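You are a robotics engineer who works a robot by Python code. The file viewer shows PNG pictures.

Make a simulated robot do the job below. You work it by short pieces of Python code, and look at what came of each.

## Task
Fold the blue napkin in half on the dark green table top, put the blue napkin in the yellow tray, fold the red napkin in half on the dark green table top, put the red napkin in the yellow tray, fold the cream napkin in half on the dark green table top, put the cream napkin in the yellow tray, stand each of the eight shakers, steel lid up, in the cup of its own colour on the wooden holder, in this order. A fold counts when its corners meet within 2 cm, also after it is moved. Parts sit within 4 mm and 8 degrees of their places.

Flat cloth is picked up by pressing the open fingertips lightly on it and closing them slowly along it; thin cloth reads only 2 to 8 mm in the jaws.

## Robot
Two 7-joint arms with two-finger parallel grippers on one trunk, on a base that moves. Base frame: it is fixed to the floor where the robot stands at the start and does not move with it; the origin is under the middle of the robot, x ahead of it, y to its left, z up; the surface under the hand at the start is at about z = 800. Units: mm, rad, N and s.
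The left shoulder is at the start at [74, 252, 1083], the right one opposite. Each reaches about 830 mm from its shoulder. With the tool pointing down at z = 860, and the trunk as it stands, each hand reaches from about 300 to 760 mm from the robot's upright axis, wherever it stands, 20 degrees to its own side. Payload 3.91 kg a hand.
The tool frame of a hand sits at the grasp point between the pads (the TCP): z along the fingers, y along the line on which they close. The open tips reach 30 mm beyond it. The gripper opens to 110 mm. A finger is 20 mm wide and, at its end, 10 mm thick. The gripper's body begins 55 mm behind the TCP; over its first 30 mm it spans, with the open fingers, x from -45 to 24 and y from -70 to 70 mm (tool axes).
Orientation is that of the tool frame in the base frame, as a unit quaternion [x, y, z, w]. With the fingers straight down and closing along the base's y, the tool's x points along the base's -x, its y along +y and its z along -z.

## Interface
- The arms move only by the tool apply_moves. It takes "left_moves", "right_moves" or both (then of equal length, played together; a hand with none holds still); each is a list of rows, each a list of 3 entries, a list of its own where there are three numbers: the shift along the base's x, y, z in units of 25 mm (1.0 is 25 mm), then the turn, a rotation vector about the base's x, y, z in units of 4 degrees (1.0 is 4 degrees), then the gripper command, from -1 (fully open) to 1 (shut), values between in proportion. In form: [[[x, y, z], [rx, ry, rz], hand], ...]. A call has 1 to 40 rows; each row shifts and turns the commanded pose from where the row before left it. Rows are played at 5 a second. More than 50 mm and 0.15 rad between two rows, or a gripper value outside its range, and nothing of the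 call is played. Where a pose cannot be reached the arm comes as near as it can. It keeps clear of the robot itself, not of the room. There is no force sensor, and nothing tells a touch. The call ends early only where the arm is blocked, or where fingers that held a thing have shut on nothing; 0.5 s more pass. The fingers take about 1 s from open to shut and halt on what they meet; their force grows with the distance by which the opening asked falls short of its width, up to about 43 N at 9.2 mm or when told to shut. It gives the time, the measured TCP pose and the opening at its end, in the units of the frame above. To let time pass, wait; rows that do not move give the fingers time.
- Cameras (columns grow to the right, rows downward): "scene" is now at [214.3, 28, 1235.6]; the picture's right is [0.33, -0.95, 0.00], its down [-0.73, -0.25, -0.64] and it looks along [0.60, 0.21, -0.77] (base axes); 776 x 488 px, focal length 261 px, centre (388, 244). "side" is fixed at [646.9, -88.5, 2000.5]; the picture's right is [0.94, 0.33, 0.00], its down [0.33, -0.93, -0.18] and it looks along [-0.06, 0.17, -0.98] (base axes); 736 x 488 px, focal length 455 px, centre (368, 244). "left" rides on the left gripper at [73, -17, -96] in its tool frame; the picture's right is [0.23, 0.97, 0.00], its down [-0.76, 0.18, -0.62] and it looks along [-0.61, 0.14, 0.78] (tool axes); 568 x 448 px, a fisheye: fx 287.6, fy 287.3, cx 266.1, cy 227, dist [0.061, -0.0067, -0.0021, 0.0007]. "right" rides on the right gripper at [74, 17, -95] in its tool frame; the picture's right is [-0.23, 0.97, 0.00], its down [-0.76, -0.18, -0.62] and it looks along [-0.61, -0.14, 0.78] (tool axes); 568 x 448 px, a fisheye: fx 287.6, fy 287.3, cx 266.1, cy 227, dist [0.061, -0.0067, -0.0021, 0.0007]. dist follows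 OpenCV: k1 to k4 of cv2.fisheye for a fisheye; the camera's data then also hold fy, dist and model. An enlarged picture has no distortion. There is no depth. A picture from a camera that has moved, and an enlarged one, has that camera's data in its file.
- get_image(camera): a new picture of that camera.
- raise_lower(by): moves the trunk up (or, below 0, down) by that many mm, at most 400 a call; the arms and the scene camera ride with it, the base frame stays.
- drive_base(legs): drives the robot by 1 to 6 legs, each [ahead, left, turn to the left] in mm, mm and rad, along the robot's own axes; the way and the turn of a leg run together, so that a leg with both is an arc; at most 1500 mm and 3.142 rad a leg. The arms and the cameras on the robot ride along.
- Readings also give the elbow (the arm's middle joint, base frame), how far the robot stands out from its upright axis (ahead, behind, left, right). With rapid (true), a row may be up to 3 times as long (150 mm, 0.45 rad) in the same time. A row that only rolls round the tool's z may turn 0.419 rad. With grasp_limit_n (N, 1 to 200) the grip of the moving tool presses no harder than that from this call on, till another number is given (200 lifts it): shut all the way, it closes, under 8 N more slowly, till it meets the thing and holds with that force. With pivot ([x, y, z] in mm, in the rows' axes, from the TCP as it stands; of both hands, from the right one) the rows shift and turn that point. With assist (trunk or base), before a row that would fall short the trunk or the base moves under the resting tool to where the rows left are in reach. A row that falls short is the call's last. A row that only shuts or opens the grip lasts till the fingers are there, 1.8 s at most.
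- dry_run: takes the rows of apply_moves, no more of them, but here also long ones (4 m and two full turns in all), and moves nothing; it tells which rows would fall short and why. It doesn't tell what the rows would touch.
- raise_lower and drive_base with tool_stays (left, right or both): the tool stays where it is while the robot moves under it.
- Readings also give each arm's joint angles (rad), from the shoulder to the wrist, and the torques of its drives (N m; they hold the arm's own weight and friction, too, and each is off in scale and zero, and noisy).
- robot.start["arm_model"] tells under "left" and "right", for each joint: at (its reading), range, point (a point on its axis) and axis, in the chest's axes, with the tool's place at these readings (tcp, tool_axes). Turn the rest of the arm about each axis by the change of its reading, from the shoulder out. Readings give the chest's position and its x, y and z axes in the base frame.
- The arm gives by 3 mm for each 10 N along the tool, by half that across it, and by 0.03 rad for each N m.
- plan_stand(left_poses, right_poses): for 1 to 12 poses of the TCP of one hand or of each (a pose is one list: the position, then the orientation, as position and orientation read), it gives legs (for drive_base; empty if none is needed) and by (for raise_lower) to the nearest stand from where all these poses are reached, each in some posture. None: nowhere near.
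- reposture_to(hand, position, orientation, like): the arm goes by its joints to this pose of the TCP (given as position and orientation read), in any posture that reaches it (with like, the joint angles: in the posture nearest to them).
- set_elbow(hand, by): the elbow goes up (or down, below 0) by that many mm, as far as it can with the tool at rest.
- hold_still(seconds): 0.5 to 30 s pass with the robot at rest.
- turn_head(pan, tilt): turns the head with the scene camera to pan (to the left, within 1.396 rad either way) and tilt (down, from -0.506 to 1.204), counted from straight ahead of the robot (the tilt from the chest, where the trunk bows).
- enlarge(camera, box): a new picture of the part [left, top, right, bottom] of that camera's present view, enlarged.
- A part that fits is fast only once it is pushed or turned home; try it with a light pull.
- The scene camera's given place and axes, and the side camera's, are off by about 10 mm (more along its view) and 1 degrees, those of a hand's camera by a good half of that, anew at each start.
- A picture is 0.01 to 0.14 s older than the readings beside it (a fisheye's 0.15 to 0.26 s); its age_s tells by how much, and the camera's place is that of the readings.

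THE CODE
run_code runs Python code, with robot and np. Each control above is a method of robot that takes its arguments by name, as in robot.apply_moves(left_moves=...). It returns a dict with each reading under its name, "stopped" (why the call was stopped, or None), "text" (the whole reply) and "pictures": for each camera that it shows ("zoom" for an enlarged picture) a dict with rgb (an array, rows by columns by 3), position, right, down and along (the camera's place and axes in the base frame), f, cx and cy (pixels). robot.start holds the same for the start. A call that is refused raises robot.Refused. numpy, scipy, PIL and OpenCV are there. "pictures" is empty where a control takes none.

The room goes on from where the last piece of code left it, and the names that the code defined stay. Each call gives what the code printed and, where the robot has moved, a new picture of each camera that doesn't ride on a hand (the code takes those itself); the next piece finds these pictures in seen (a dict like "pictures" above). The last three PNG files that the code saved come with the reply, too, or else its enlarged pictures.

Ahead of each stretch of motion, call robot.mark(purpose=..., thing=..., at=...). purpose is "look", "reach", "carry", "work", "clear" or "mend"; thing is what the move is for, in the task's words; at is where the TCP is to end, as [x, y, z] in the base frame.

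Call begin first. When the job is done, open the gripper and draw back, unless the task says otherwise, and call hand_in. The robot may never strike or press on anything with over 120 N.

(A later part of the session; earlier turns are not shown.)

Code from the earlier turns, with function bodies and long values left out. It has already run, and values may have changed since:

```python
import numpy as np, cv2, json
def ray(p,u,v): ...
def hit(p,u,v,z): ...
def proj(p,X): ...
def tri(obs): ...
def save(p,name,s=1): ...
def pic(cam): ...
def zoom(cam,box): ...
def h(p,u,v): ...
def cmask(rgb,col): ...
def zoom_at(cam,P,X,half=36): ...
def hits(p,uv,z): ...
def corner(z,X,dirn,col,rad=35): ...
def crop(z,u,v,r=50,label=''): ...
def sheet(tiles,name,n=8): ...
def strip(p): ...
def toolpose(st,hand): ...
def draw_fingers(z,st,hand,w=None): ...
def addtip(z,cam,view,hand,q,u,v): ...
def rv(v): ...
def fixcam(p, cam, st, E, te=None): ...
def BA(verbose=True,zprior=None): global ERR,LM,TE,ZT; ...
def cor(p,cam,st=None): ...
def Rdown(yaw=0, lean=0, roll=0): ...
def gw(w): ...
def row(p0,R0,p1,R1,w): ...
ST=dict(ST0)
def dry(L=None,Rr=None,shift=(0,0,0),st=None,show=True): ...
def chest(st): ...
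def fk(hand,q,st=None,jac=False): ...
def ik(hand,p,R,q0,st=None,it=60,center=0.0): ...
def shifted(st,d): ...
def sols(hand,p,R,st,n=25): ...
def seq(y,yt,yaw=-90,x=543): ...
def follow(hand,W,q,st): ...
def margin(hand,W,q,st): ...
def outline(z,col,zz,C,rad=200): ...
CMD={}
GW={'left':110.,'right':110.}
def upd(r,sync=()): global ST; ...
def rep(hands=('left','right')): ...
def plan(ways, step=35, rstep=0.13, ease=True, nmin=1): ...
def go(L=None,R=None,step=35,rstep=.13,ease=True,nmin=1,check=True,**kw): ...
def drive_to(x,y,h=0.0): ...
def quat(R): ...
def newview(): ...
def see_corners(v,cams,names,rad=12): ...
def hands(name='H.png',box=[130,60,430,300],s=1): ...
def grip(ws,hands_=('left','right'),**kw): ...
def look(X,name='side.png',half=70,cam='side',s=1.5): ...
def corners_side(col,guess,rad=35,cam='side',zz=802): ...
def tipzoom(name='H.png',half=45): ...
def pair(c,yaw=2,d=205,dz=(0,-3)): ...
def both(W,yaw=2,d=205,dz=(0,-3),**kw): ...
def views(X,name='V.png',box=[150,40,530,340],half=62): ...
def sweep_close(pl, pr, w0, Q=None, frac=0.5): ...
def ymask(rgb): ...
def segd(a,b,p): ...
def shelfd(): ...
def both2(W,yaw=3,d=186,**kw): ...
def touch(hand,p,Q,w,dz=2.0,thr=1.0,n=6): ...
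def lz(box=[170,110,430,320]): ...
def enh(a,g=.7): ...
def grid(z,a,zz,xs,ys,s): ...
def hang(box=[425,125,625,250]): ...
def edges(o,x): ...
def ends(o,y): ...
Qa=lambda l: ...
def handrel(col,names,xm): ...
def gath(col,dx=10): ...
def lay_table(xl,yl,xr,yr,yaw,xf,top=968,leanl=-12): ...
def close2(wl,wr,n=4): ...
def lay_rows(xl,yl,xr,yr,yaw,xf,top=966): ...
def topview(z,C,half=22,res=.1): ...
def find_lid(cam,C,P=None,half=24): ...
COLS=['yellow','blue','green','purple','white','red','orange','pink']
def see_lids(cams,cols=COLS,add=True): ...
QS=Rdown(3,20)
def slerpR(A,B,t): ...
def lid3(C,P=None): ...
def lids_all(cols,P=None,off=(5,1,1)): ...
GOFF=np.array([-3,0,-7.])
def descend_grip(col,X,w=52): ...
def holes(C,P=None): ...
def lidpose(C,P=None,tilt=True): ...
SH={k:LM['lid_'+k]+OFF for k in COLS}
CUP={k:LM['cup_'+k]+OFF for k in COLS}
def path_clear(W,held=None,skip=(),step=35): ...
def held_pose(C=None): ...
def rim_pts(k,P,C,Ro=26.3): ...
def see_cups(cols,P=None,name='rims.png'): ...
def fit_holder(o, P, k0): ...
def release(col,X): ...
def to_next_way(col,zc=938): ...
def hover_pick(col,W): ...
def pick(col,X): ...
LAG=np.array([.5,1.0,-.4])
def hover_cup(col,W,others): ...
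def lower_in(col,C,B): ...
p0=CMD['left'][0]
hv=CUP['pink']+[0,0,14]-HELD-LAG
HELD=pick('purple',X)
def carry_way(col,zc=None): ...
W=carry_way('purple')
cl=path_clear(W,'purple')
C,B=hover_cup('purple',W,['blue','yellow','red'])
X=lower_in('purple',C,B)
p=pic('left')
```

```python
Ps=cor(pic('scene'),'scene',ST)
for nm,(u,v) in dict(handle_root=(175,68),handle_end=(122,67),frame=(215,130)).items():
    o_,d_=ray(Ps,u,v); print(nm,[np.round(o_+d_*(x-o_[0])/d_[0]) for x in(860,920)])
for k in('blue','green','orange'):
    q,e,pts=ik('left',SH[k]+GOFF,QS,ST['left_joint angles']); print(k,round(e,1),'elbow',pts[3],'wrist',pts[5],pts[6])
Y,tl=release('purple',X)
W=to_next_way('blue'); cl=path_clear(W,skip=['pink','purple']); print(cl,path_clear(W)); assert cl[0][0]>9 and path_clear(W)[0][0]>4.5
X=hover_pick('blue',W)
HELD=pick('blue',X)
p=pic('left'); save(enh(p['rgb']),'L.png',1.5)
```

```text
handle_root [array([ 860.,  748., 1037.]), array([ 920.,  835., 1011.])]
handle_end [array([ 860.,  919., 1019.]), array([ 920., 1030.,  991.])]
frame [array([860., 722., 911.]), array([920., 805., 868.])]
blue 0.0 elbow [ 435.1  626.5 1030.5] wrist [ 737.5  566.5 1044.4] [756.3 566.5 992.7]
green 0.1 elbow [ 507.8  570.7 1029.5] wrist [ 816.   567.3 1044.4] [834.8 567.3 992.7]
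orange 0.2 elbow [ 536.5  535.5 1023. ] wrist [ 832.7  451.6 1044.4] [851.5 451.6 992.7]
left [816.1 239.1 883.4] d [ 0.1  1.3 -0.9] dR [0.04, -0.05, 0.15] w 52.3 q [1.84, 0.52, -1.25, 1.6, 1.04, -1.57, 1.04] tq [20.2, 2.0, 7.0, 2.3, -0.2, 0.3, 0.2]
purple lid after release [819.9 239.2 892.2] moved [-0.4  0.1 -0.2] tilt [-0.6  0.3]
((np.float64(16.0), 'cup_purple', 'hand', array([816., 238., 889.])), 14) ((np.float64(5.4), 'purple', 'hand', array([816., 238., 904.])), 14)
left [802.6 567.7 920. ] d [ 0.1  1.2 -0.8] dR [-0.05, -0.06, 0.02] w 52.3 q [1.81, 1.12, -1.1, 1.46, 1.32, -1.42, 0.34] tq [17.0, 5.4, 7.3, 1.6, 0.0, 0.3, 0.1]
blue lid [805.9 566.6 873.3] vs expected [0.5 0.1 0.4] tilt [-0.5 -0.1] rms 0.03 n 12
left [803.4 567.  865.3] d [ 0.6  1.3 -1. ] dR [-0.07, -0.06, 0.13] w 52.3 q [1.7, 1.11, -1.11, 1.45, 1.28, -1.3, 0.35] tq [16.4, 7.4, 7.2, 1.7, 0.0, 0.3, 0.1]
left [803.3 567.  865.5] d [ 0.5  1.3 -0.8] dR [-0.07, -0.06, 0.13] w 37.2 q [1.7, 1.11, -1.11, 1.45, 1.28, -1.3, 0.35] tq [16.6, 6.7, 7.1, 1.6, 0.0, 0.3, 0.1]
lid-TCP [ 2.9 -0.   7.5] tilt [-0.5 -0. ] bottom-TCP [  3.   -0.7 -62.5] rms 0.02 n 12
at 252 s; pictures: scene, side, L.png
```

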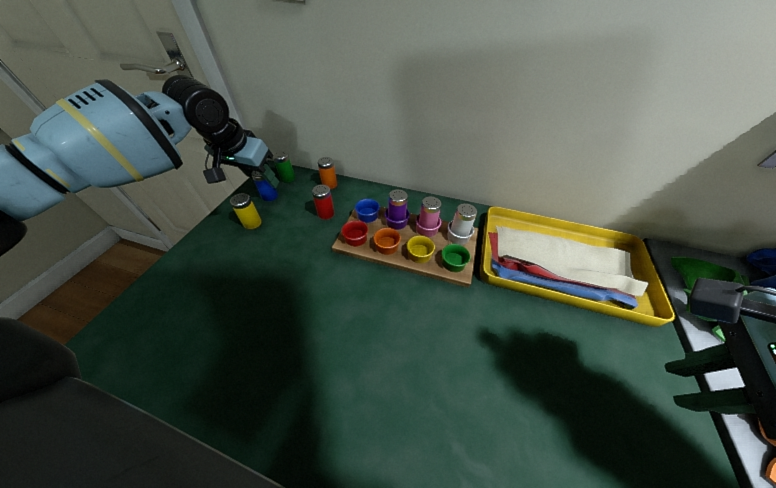

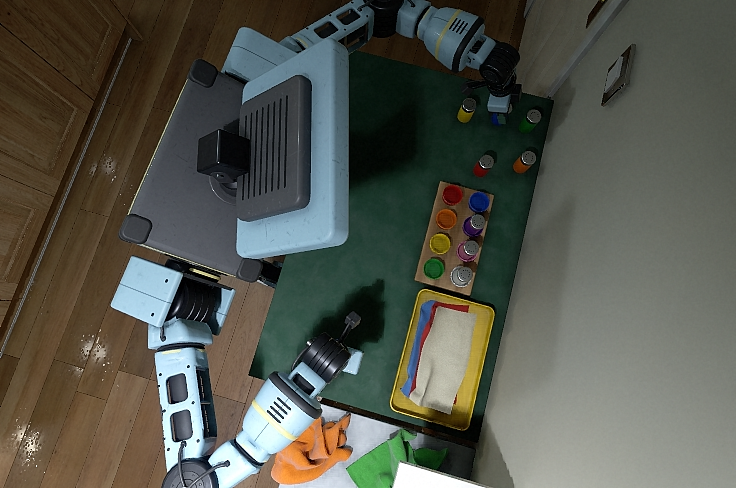

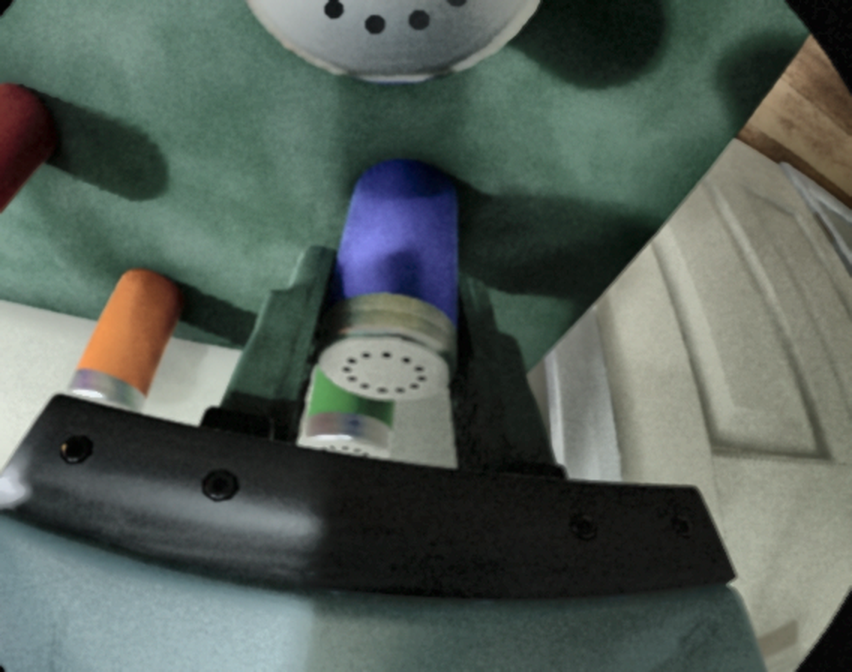

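```python
CUP['blue']=LM['cup_blue']+[3.7,.7,1.1]
p0=CMD['left'][0]; hv=CUP['blue']+[0,0,14]-HELD-LAG
W=[(p0+[0,0,28],QS,0),(p0+[1,-30,66],QS,0),([806,455,954],QS,0),([810,362,951],QS,0),(hv,QS,0)]
cl=path_clear(W,'blue'); print(cl); assert cl[0][0]>11
C,B=hover_cup('blue',W,['orange','red'])
X=lower_in('blue',C,B)
p=pic('left'); save(enh(p['rgb']),'L.png',1.5)
```

```text
((np.float64(14.4), 'cup_blue', 'held', array([813., 306., 918.])), 11)
left [812.8 306.2 917.1] d [ 0.1  0.7 -1. ] dR [0.06, -0.28, 0.04] w 37.2 q [1.87, 0.68, -1.19, 1.66, 1.12, -1.59, 0.94] tq [20.5, 2.8, 7.0, 1.5, -0.1, 0.2, 0.1]
blue [816.2 305.9 841.2] vs [0.1 0. ] n 60 med 0.10
holder fit ['blue'] [815.8 305.8 842. ] turn 0.00 own rim [815.8 305.8] med 0.08
lid-TCP [ 3.2 -0.1  7.7] tilt [-0.4 -0.2] bottom-TCP [  3.4  -0.5 -62.3] rms 0.03 n 12
cup [815.8 305.8 842. ] bottom-cup [ 0.4 -0.1 12.8]
left [812.4 306.6 885. ] d [ 0.1  1.  -0.2] dR [0.04, -0.28, 0.15] w 37.2 q [1.81, 0.68, -1.21, 1.66, 1.07, -1.54, 0.95] tq [19.6, 2.9, 6.9, 2.1, 0.0, 0.2, 0.1]
lid-TCP [ 3.1 -0.1  7.5] tilt [-0.4 -0.1] bottom-TCP [  3.2  -0.5 -62.5] rms 0.03 n 12
bottom now [815.6 306.1 822.5] rel. floor centre [-0.2  0.3  0.5]
at 257 s; pictures: scene, side, rims.png, L.png
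```

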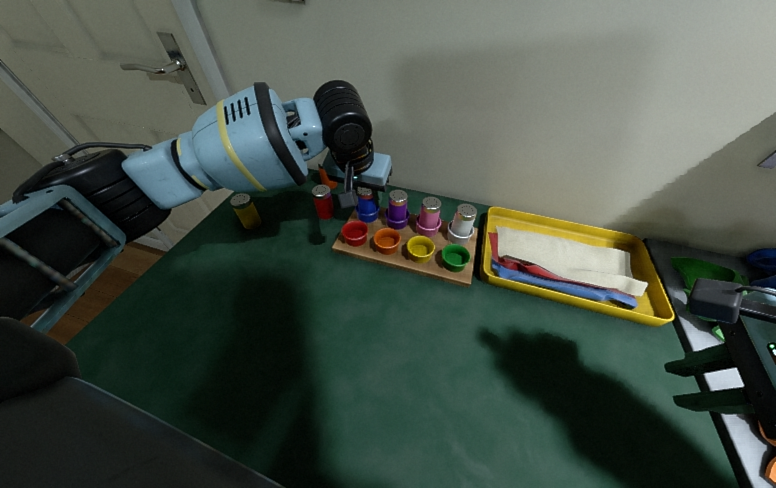

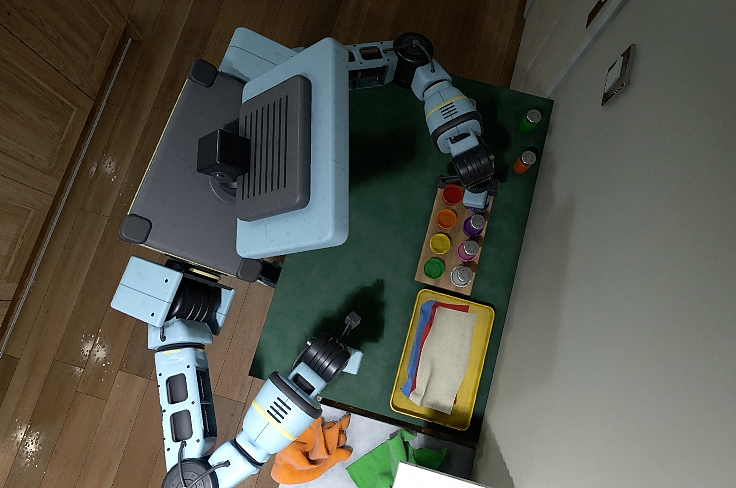

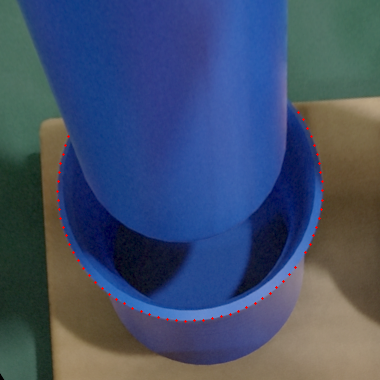

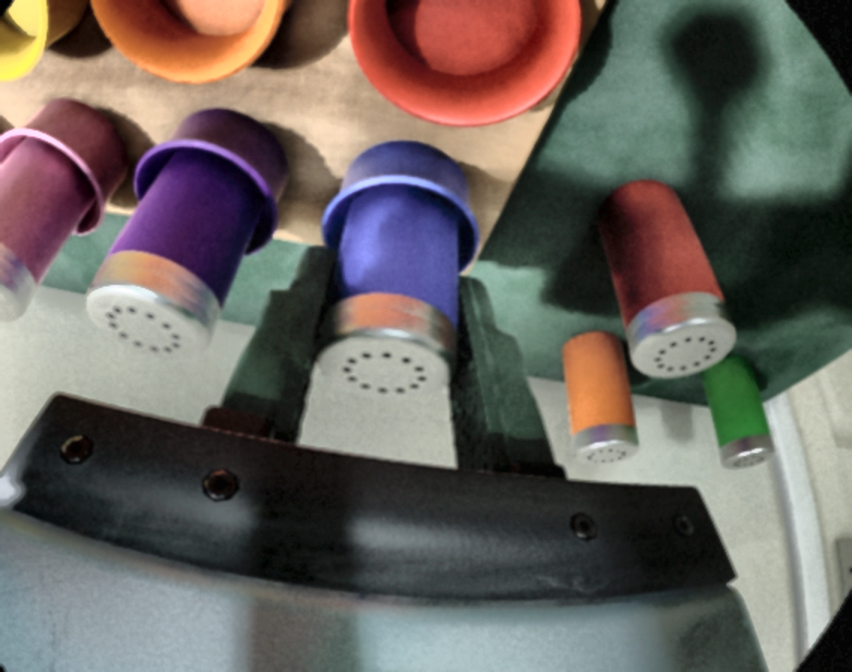

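```python
Y,tl=release('blue',X)
W=to_next_way('green'); cl=path_clear(W,skip=['blue','purple']); print(cl,path_clear(W)); assert cl[0][0]>9 and path_clear(W)[0][0]>4.5
X=hover_pick('green',W)
HELD=pick('green',X)
p=pic('left'); save(enh(p['rgb']),'L.png',1.5)
```

```text
left [812.4 306.6 884.9] d [ 0.1  1.  -0.3] dR [0.04, -0.28, 0.15] w 52.3 q [1.81, 0.68, -1.21, 1.66, 1.07, -1.54, 0.95] tq [19.8, 2.5, 7.0, 1.8, -0.1, 0.2, 0.1]
blue lid after release [815.9 306.8 892.5] moved [ 0.5  0.2 -0. ] tilt [-0.5  0.3]
((np.float64(17.3), 'green', 'hand', array([881., 567., 921.])), 11) ((np.float64(5.5), 'purple', 'hand', array([812., 306., 901.])), 11)
left [881.1 568.8 920.4] d [ 0.1  1.4 -0.5] dR [-0.05, -0.4, 0.02] w 52.3 q [1.91, 0.85, -1.12, 1.01, 1.26, -1.4, 0.16] tq [20.2, 4.2, 5.5, 2.5, 0.1, 0.3, 0.1]
green lid [885.1 567.2 872.7] vs expected [ 1.  -0.2 -0.2] tilt [-0.5 -0.1] rms 0.03 n 12
left [882.2 567.4 864.3] d [ 0.2  1.2 -1.4] dR [-0.05, -0.4, 0.02] w 52.3 q [1.81, 0.84, -1.11, 1.0, 1.24, -1.3, 0.16] tq [20.1, 4.4, 5.8, 2.1, 0.1, 0.4, 0.1]
left [882.5 567.6 865. ] d [ 0.5  1.4 -0.7] dR [-0.19, -0.06, 0.11] w 37.2 q [1.81, 0.83, -1.11, 0.99, 1.24, -1.31, 0.15] tq [20.4, 5.0, 5.4, 2.6, 0.1, 0.4, 0.2]
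lid-TCP [ 2.7 -0.   7.6] tilt [-0.6 -0.1] bottom-TCP [  2.8  -0.8 -62.4] rms 0.02 n 12
at 263 s; pictures: scene, side, L.png
```

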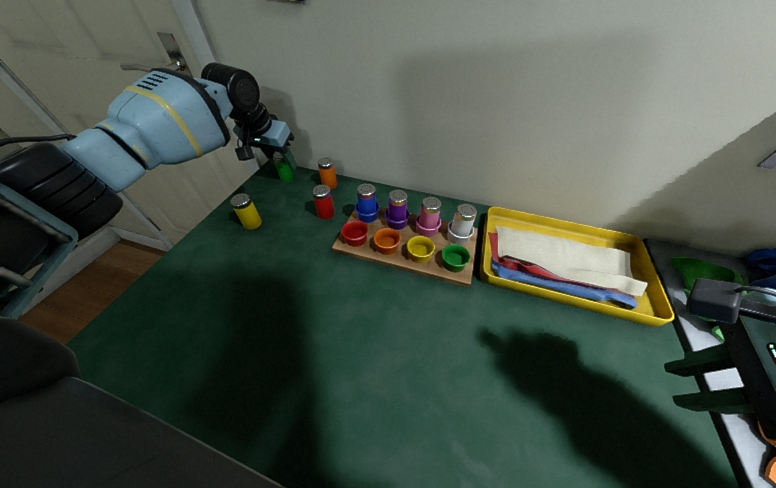

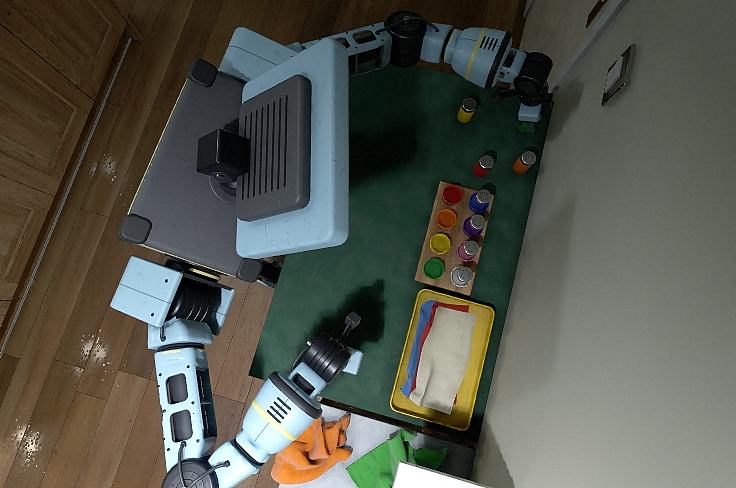

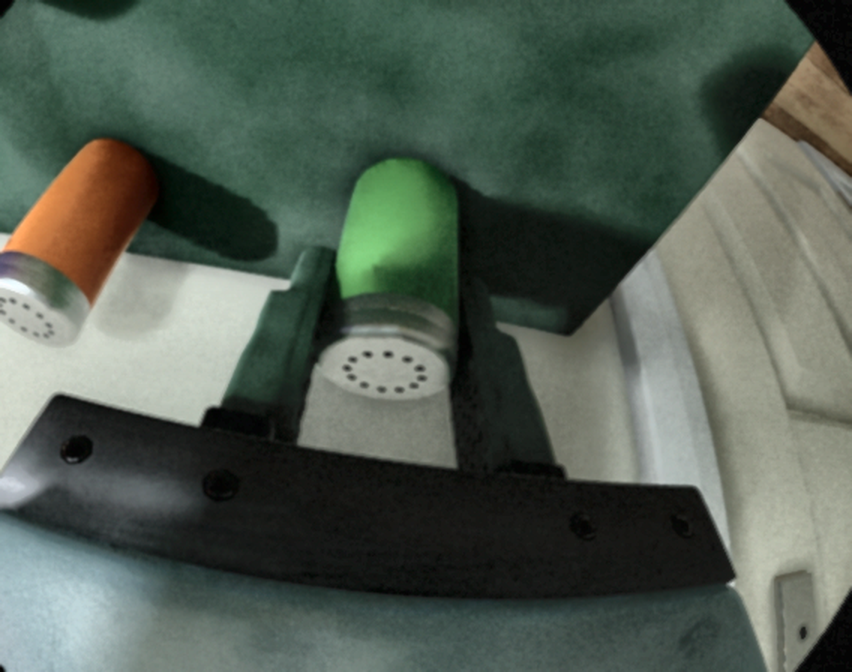

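```python
CUP['green']=LM['cup_green']+[2.6,-.8,1.1]; CUP['yellow']=LM['cup_yellow']+[2.7,-.4,1.1]; CUP['orange']=LM['cup_orange']+[3,0,1.1]; CUP['red']=LM['cup_red']+[3.3,.2,1.1]
LAG=np.array([.3,1.0,-.6])
p0=CMD['left'][0]; hv=CUP['green']+[0,0,14]-HELD-LAG
W=[(p0+[0,0,26],QS,0),(p0+[-22,-20,60],QS,0),([790,462,952],QS,0),([748,340,948],QS,0),([746,190,932],QS,0),(hv,QS,0)]
cl=path_clear(W,'green'); print(cl); assert cl[0][0]>11
C,B=hover_cup('green',W,['yellow','orange'])
X=lower_in('green',C,B)
p=pic('left'); save(enh(p['rgb']),'L.png',1.5)
```

```text
((np.float64(14.6), 'cup_green', 'held', array([751.,  98., 918.])), 20)
left [751.4  99.1 917.9] d [ 0.   1.2 -0.2] dR [-0.18, -0.29, 0.11] w 37.2 q [1.91, 0.23, -1.29, 1.66, 1.04, -1.74, 1.36] tq [20.0, 0.2, 6.9, 1.7, -0.3, 0.2, 0.1]
green [754.   98.4 841.1] vs [-0.4  0.3] n 47 med 0.07
yellow [749.7 165.8 841.1] vs [-1.3 -0. ] n 83 med 0.10
orange [745.3 232.6 841.2] vs [-2.4 -1.4] n 86 med 0.27
holder fit ['green', 'yellow', 'orange'] [754.7  99.  840.1] turn 0.59 own rim [754.6  98.7] med 0.22
lid-TCP [ 0.4 -0.   6.3] tilt [-0.8 -4. ] bottom-TCP [  5.4  -1.  -63.5] rms 0.04 n 12
cup [754.6  98.7 840.1] bottom-cup [ 2.2 -0.6 14.3]
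Traceback (most recent call last):
  File "code105", line 6, in <module>
    C,B=hover_cup('green',W,['yellow','orange'])
        ~~~~~~~~~^^^^^^^^^^^^^^^^^^^^^^^^^^^^^^^
  File "code99", line 7, in hover_cup
    if o[col]['n']<35 or o[col]['med']>.4 or np.abs(C-CUP[col]).max()>5 or np.abs(tl).max()>3: raise RuntimeError('cup doubtful')
                                                                                               ^^^^^^^^^^^^^^^^^^^^^^^^^^^^^^^^^^
RuntimeError: cup doubtful
at 268 s; pictures: scene, side, rims.png
```

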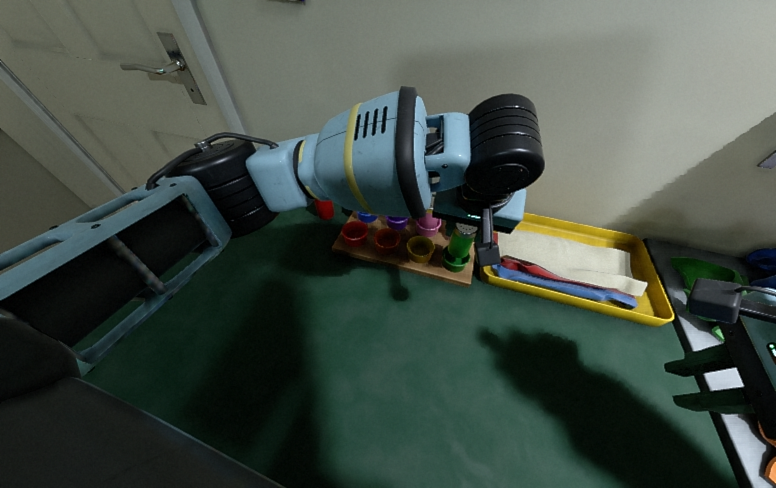

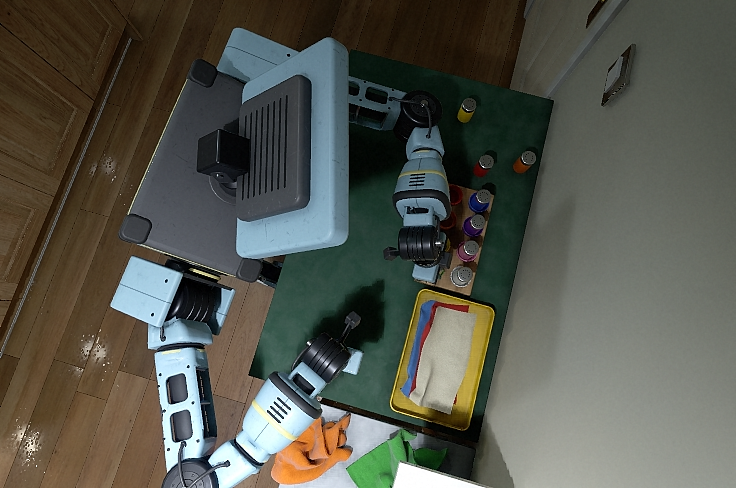

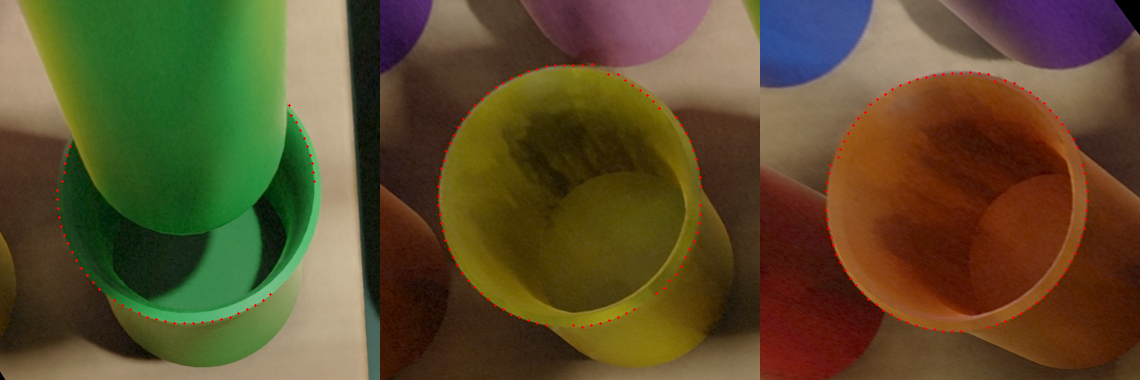

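```python
Pd=cor(pic('side'),'side',ST)
for k in['yellow','red','orange']:
    f=find_lid('side',LM['lid_'+k],Pd); print(k,None if f is None else ((f['c']-LM['lid_'+k])[:2],f['n'],round(f['r'],2)))
for k in['white','pink','purple','blue']:
    f=find_lid('side',LM['cup_'+k]+[0,0,50],Pd); print(k,None if f is None else ((f['c']-LM['cup_'+k])[:2],f['n'],round(f['r'],2)))
P=cor(pic('left'),'left',ST); save(enh(P['rgb']),'L.png',2)
X,B,tl=held_pose()
z=zoom_at('left',P,(X+B)/2,half=100); zc=cor(z,'left',ST); im=np.ascontiguousarray(enh(z['rgb'])); Q=rv(np.radians(np.r_[tl,0]))
for an in np.arange(0,360,10):
    for r_,dz in((18.9,-3),(18.9,-70)):
        u,v=proj(zc,X+Q@[r_*np.cos(np.radians(an)),r_*np.sin(np.radians(an)),dz])[0]; cv2.circle(im,(int(u),int(v)),1,(255,0,0),-1)
save(im,'chk.png',2)
```

```text
yellow (array([ 0.3, -0. ]), 12, np.float64(9.97))
red (array([ 0.4, -0.6]), 12, np.float64(9.96))
orange (array([ 0.4, -0.5]), 12, np.float64(9.96))
white (array([ 0.4, -0.4]), 12, np.float64(9.95))
pink (array([ 0. , -0.1]), 12, np.float64(9.99))
purple (array([0.7, 0.4]), 12, np.float64(9.96))
blue (array([-0.4,  0.2]), 12, np.float64(9.94))
lid-TCP [ 0.4 -0.   6.3] tilt [-0.8 -4. ] bottom-TCP [  5.4  -1.  -63.5] rms 0.04 n 12
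at 268 s; pictures: L.png, chk.png
```

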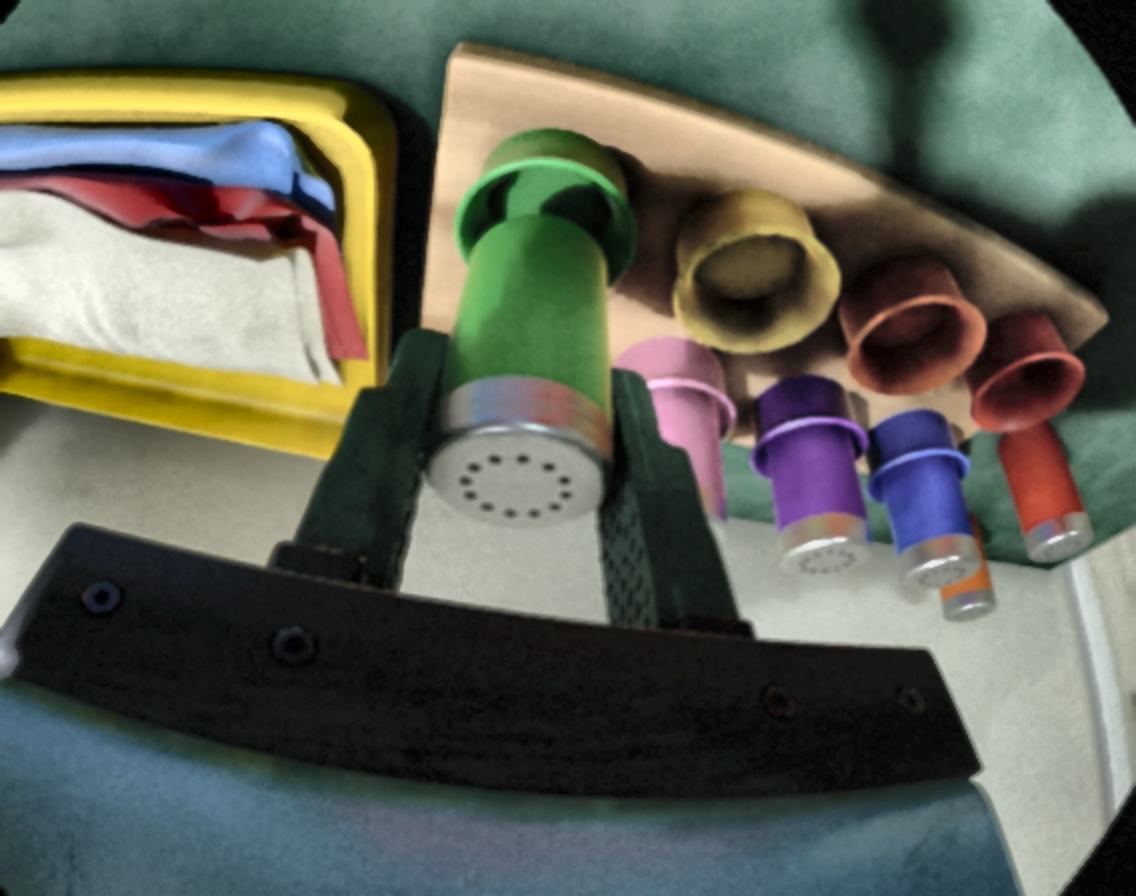

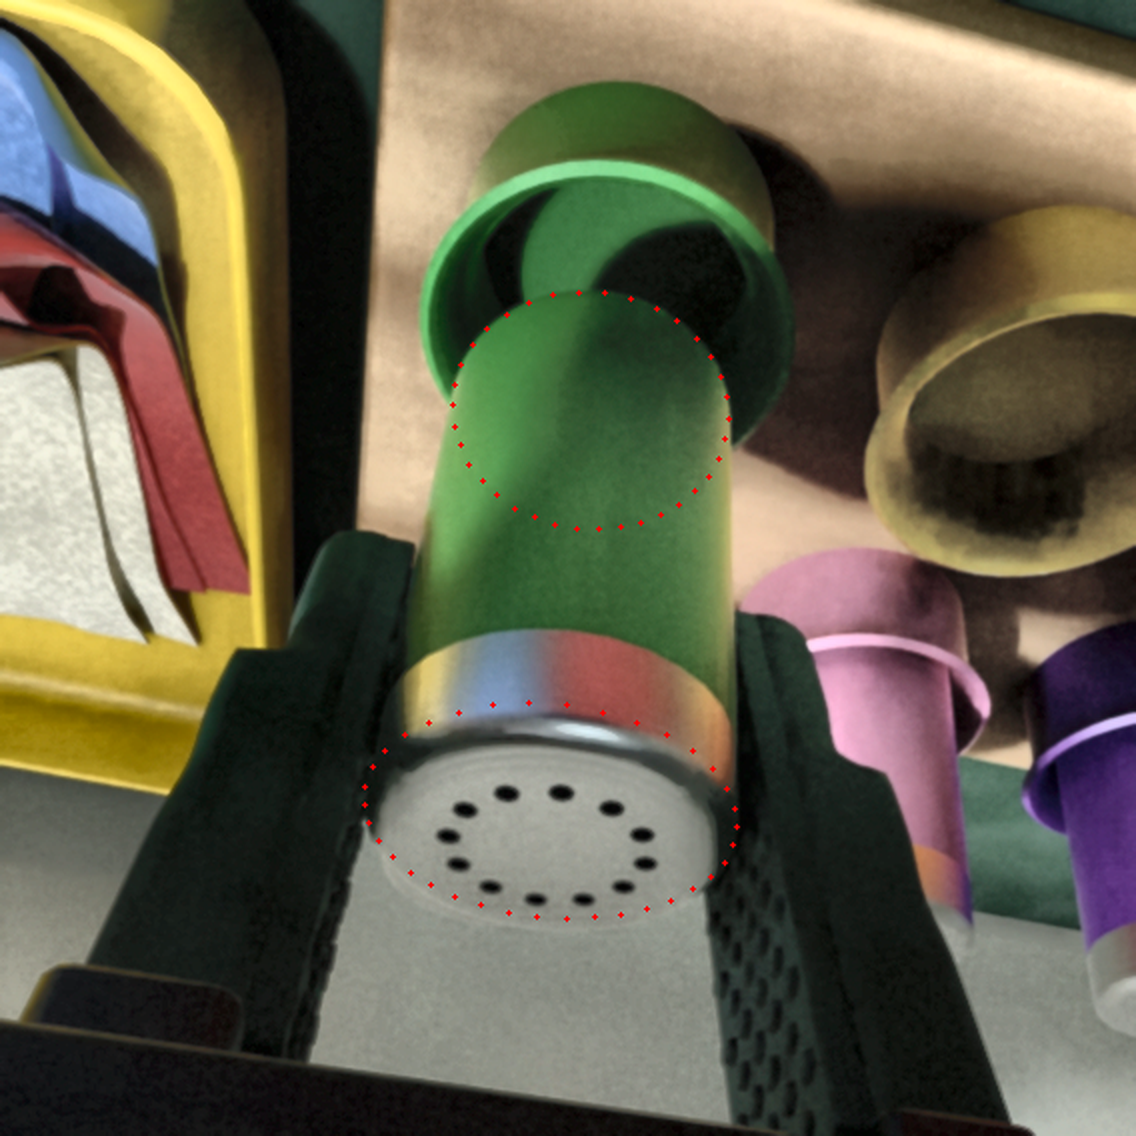

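```python
def lower_in2(col,C,B,tl,zf=821.4):
    p0,Q0=CMD['left']; t=toolpose(ST,'left')[0]
    a=np.radians(.25-tl[1]) if abs(.25-tl[1])>1 else 0.; Q=rv(np.array([0,a,0])); Q1=Q@Q0
    e=p0+(np.r_[C[:2],zf]-(t+Q@(B-t)))
    robot.mark(purpose='carry',thing=col+' shaker',at=[float(v) for v in np.round(e,1)])
    go(L=[(e+[0,0,(B[2]-zf)-10],Q1,0),(e,Q1,0)],step=12,rstep=.04); upd(robot.hold_still(seconds=.5)); rep(['left'])
    X,B2,tl=held_pose(); r=B2-np.r_[C[:2],822.3]; print('bottom now',B2,'rel. floor centre',r)
    if abs(r[2])>2 or np.hypot(*r[:2])>2.5 or np.abs(tl).max()>3: raise RuntimeError('not seated')
    return X
X=lower_in2('green',np.array([754.2,98.5,841.]),B,tl)
p=pic('left'); save(enh(p['rgb']),'L.png',1.5)
```

```text
left [753.4  99.7 886. ] d [-0.2  1.4  0.6] dR [0.04, -0.16, 0.25] w 37.2 q [1.87, 0.22, -1.31, 1.59, 1.06, -1.7, 1.32] tq [19.5, -0.8, 6.2, 2.1, 0.1, 0.3, 0.1]
lid-TCP [1.  0.1 6.1] tilt [-0.5  0.3] bottom-TCP [  0.6  -0.6 -63.9] rms 0.04 n 12
bottom now [754.   99.1 822.1] rel. floor centre [-0.2  0.6 -0.2]
at 270 s; pictures: scene, side, L.png
```

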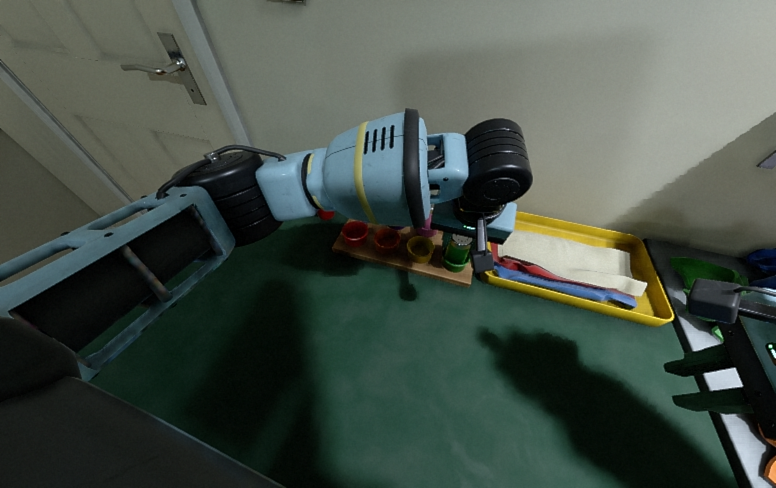

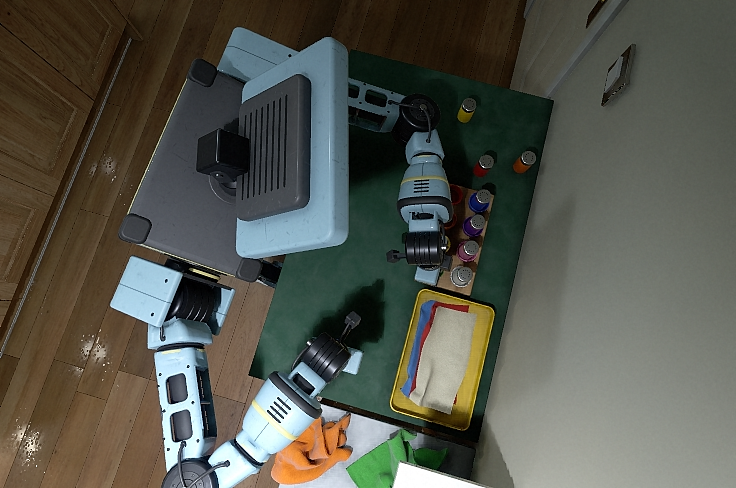

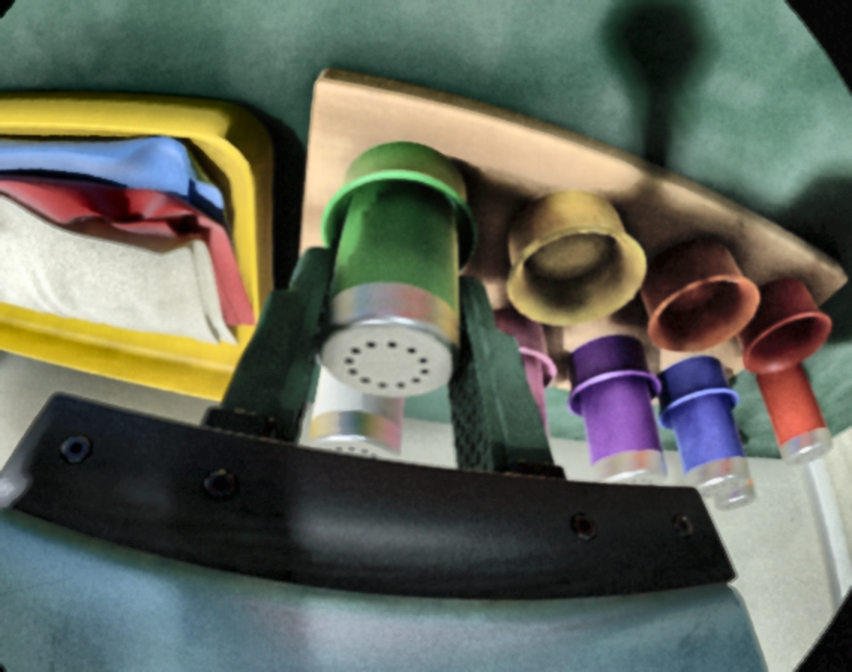

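```python
def pick(col,X):
    lag=toolpose(ST,'left')[0]-CMD['left'][0]; g=X+GOFF-np.r_[lag[:2]*.8,0]
    go(L=[(g+[0,0,40],QS,52),(g,QS,52)],step=20); rep(['left'])
    r=upd(robot.apply_moves(left_moves=[[[0,0,0],[0,0,0],1.0]],grasp_limit_n=25)); GW['left']=0; rep(['left'])
    if not 34.5<ST['left_gripper_width']<39.5: raise RuntimeError('width')
    X,B,tl=held_pose(); return B-toolpose(ST,'left')[0]
Y,tl=release('green',X)
W=to_next_way('yellow'); W[0]=(W[0][0],CMD['left'][1],52)
cl=path_clear(W,skip=['green']); print(cl,path_clear(W)); assert cl[0][0]>9 and path_clear(W)[0][0]>4.5
X=hover_pick('yellow',W)
HELD=pick('yellow',X)
p=pic('left'); save(enh(p['rgb']),'L.png',1.5)
```

```text
left [753.4  99.5 884.6] d [-0.2  1.2 -0.8] dR [0.04, -0.16, 0.25] w 52.1 q [1.87, 0.22, -1.32, 1.59, 1.06, -1.7, 1.32] tq [19.9, 0.6, 7.1, 2.3, -0.2, 0.2, 0.1]
green lid after release [755.   99.5 892.1] moved [ 0.6 -0.2  0. ] tilt [-0.5  0.5]
((np.float64(17.2), 'cup_green', 'hand', array([754.,  98., 890.])), 18) ((np.float64(5.6), 'green', 'hand', array([754.,  98., 905.])), 18)
left [711.2 545.6 920.3] d [ 0.5  1.2 -0.6] dR [-0.07, -0.17, 0.13] w 52.1 q [1.7, 1.37, -1.06, 1.88, 1.37, -1.39, 0.54] tq [12.8, 6.4, 7.2, 0.7, 0.0, 0.3, 0.1]
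yellow lid [713.7 544.3 873.2] vs expected [-0.1 -0.   0.3] tilt [-0.4  0. ] rms 0.03 n 12
left [710.9 544.9 865.1] d [ 0.6  1.5 -1.1] dR [-0.07, -0.17, 0.13] w 52.1 q [1.6, 1.37, -1.1, 1.87, 1.3, -1.25, 0.56] tq [12.5, 9.0, 7.4, 1.0, 0.1, 0.4, 0.1]
left [711.1 544.1 865.9] d [ 0.8  0.7 -0.3] dR [0.02, -0.17, 0.26] w 37.2 q [1.6, 1.37, -1.1, 1.88, 1.3, -1.26, 0.56] tq [12.3, 8.8, 7.5, 1.3, 0.1, 0.4, 0.0]
lid-TCP [ 3.  -0.2  7.3] tilt [-0.4  0. ] bottom-TCP [  3.   -0.7 -62.7] rms 0.02 n 12
at 277 s; pictures: scene, side, L.png
```

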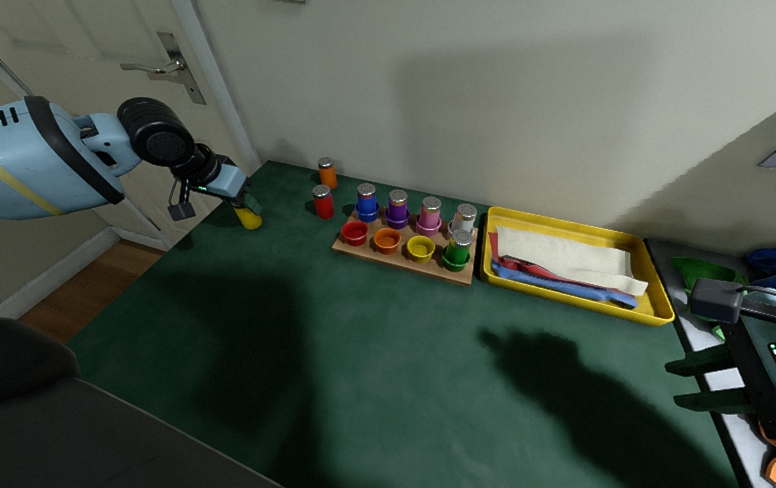

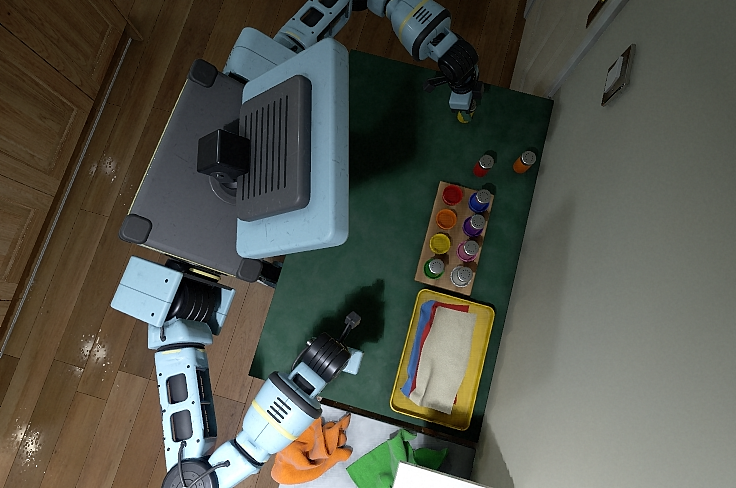

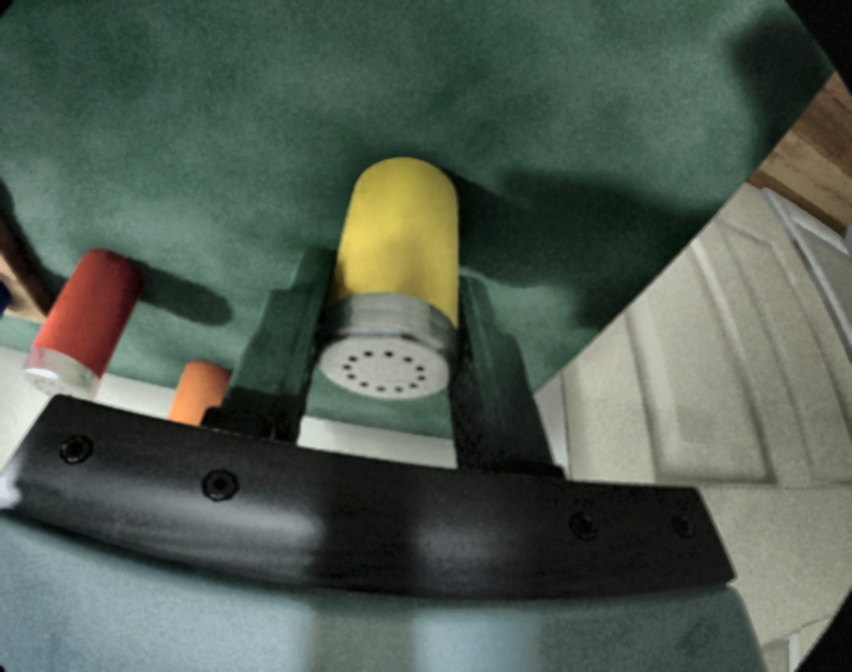

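```python
def hover_cup(col,W,others):
    robot.mark(purpose='carry',thing=col+' shaker',at=[float(v) for v in np.round(W[-1][0]-[0,0,34],1)])
    go(L=W); upd(robot.hold_still(seconds=.5)); rep(['left'])
    o,P=see_cups([col]+others); C=fit_holder(o,P,col); X,B,tl=held_pose(); C=(C+o[col]['c'])/2; print('cup',C,'bottom-cup',B-C)
    if o[col]['n']<35 or o[col]['med']>.4 or np.abs(C-CUP[col]).max()>4 or np.abs(tl).max()>6: raise RuntimeError('cup doubtful')
    return C,B,tl
W=carry_way('yellow'); cl=path_clear(W,'yellow'); print(cl); assert cl[0][0]>11
C,B,tl=hover_cup('yellow',W,['orange'])
X=lower_in2('yellow',C,B,tl)
p=pic('left'); save(enh(p['rgb']),'L.png',1.5)
```

```text
((np.float64(14.6), 'cup_yellow', 'held', array([748., 165., 918.])), 15)
left [748.4 166.2 917.6] d [ 0.7  0.7 -0.9] dR [-0.43, -0.18, 0.18] w 37.2 q [1.88, 0.42, -1.25, 1.8, 1.07, -1.73, 1.31] tq [20.1, 0.9, 6.9, 1.8, -0.2, 0.2, 0.0]
yellow [750.6 166.5 841.1] vs [-0.4  0.7] n 62 med 0.11
orange [746.3 233.9 841.2] vs [-1.4 -0.1] n 78 med 0.11
holder fit ['yellow', 'orange'] [750.8 166.4 840.8] turn 0.55 own rim [750.7 166.6] med 0.15
lid-TCP [ 3. -0.  7.] tilt [-0.8 -0. ] bottom-TCP [  3.  -1. -63.] rms 0.02 n 12
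cup [750.7 166.5 841. ] bottom-cup [ 0.7 -1.3 13.6]
left [747.4 167.7 885.1] d [ 0.4  0.9 -0.2] dR [-0.43, -0.18, 0.18] w 37.2 q [1.83, 0.43, -1.28, 1.8, 1.01, -1.68, 1.31] tq [19.7, 0.7, 6.9, 1.8, -0.2, 0.2, 0.1]
lid-TCP [3.3 0.1 7.3] tilt [-0.8  0. ] bottom-TCP [  3.2  -0.9 -62.7] rms 0.02 n 12
bottom now [750.6 166.8 822.4] rel. floor centre [-0.1  0.3  0.1]
at 283 s; pictures: scene, side, rims.png, L.png
```

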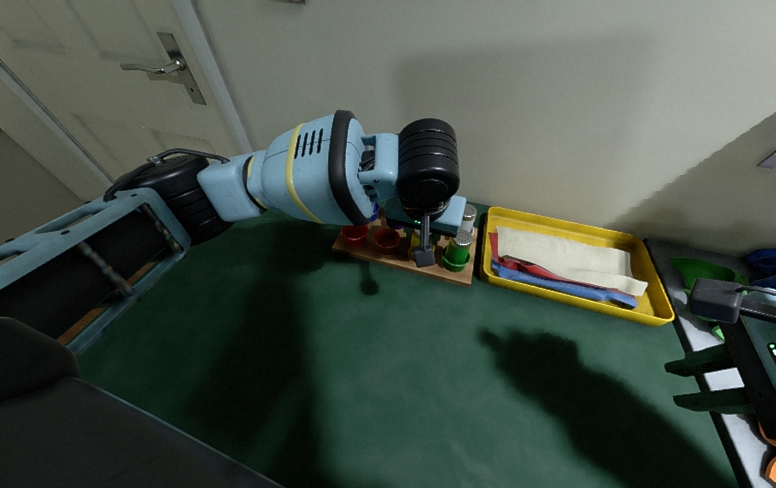

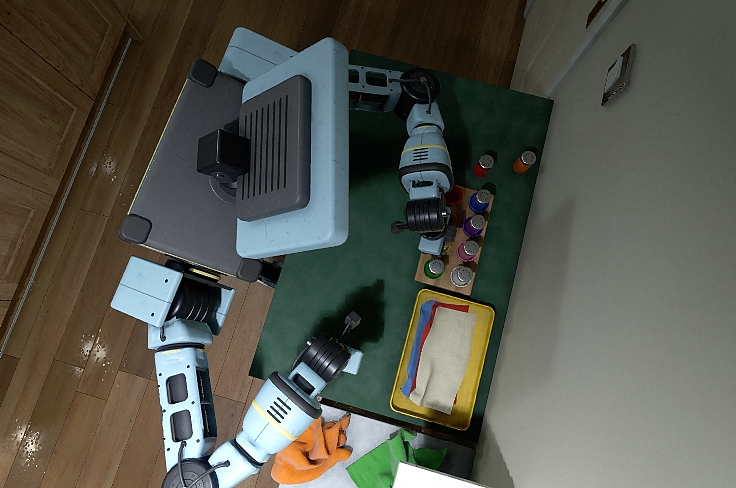

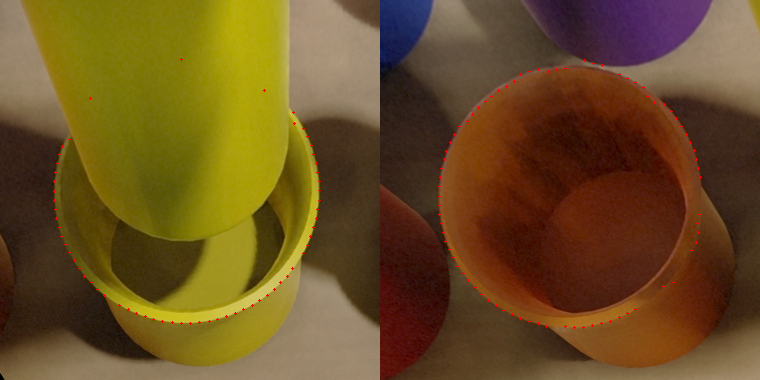

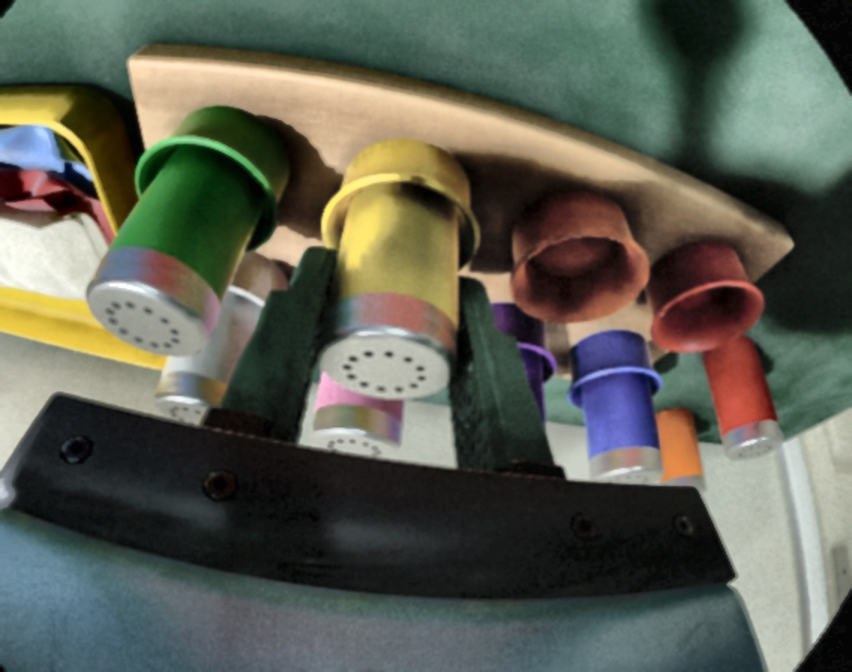

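```python
Y,tl=release('yellow',X)
W=to_next_way('orange',zc=941)
cl=path_clear(W,skip=['green','yellow']); print(cl,path_clear(W)); assert cl[0][0]>11 and path_clear(W)[0][0]>4.5
X=hover_pick('orange',W)
HELD=pick('orange',X)
p=pic('left'); save(enh(p['rgb']),'L.png',1.5)
```

```text
left [747.6 167.5 885.1] d [ 0.6  0.7 -0.2] dR [0.15, -0.05, 0.17] w 52.3 q [1.83, 0.42, -1.29, 1.8, 1.01, -1.69, 1.31] tq [19.6, 0.7, 6.8, 2.0, -0.2, 0.2, 0.1]
yellow lid after release [751.3 167.8 892.3] moved [ 0.6  0.  -0.1] tilt [-0.5  0.5]
((np.float64(17.3), 'orange', 'hand', array([898., 452., 921.])), 13) ((np.float64(5.9), 'yellow', 'hand', array([747., 167., 906.])), 13)
left [898.2 452.6 920.3] d [ 0.4  0.9 -0.6] dR [-0.05, -0.28, 0.02] w 52.3 q [1.92, 0.71, -1.14, 1.14, 1.18, -1.45, 0.42] tq [21.9, 3.2, 6.0, 2.5, 0.0, 0.4, 0.1]
orange lid [901.3 450.5 872.7] vs expected [ 0.5 -1.2 -0.2] tilt [-0.6  0.1] rms 0.02 n 12
left [898.5 450.1 865.7] d [0.5 0.3 0. ] dR [-0.18, -0.29, 0.11] w 52.3 q [1.83, 0.7, -1.18, 1.13, 1.16, -1.34, 0.44] tq [21.4, 4.0, 6.1, 2.6, 0.0, 0.3, 0.1]
left [898.4 450.7 865.6] d [ 0.4  0.9 -0.1] dR [-0.18, -0.29, 0.11] w 37.2 q [1.83, 0.7, -1.17, 1.13, 1.16, -1.34, 0.43] tq [21.7, 3.0, 6.2, 2.0, -0.0, 0.3, 0.1]
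lid-TCP [ 3.3 -0.   6.8] tilt [-0.6  0.1] bottom-TCP [  3.2  -0.8 -63.2] rms 0.02 n 12
at 289 s; pictures: scene, side, L.png
```

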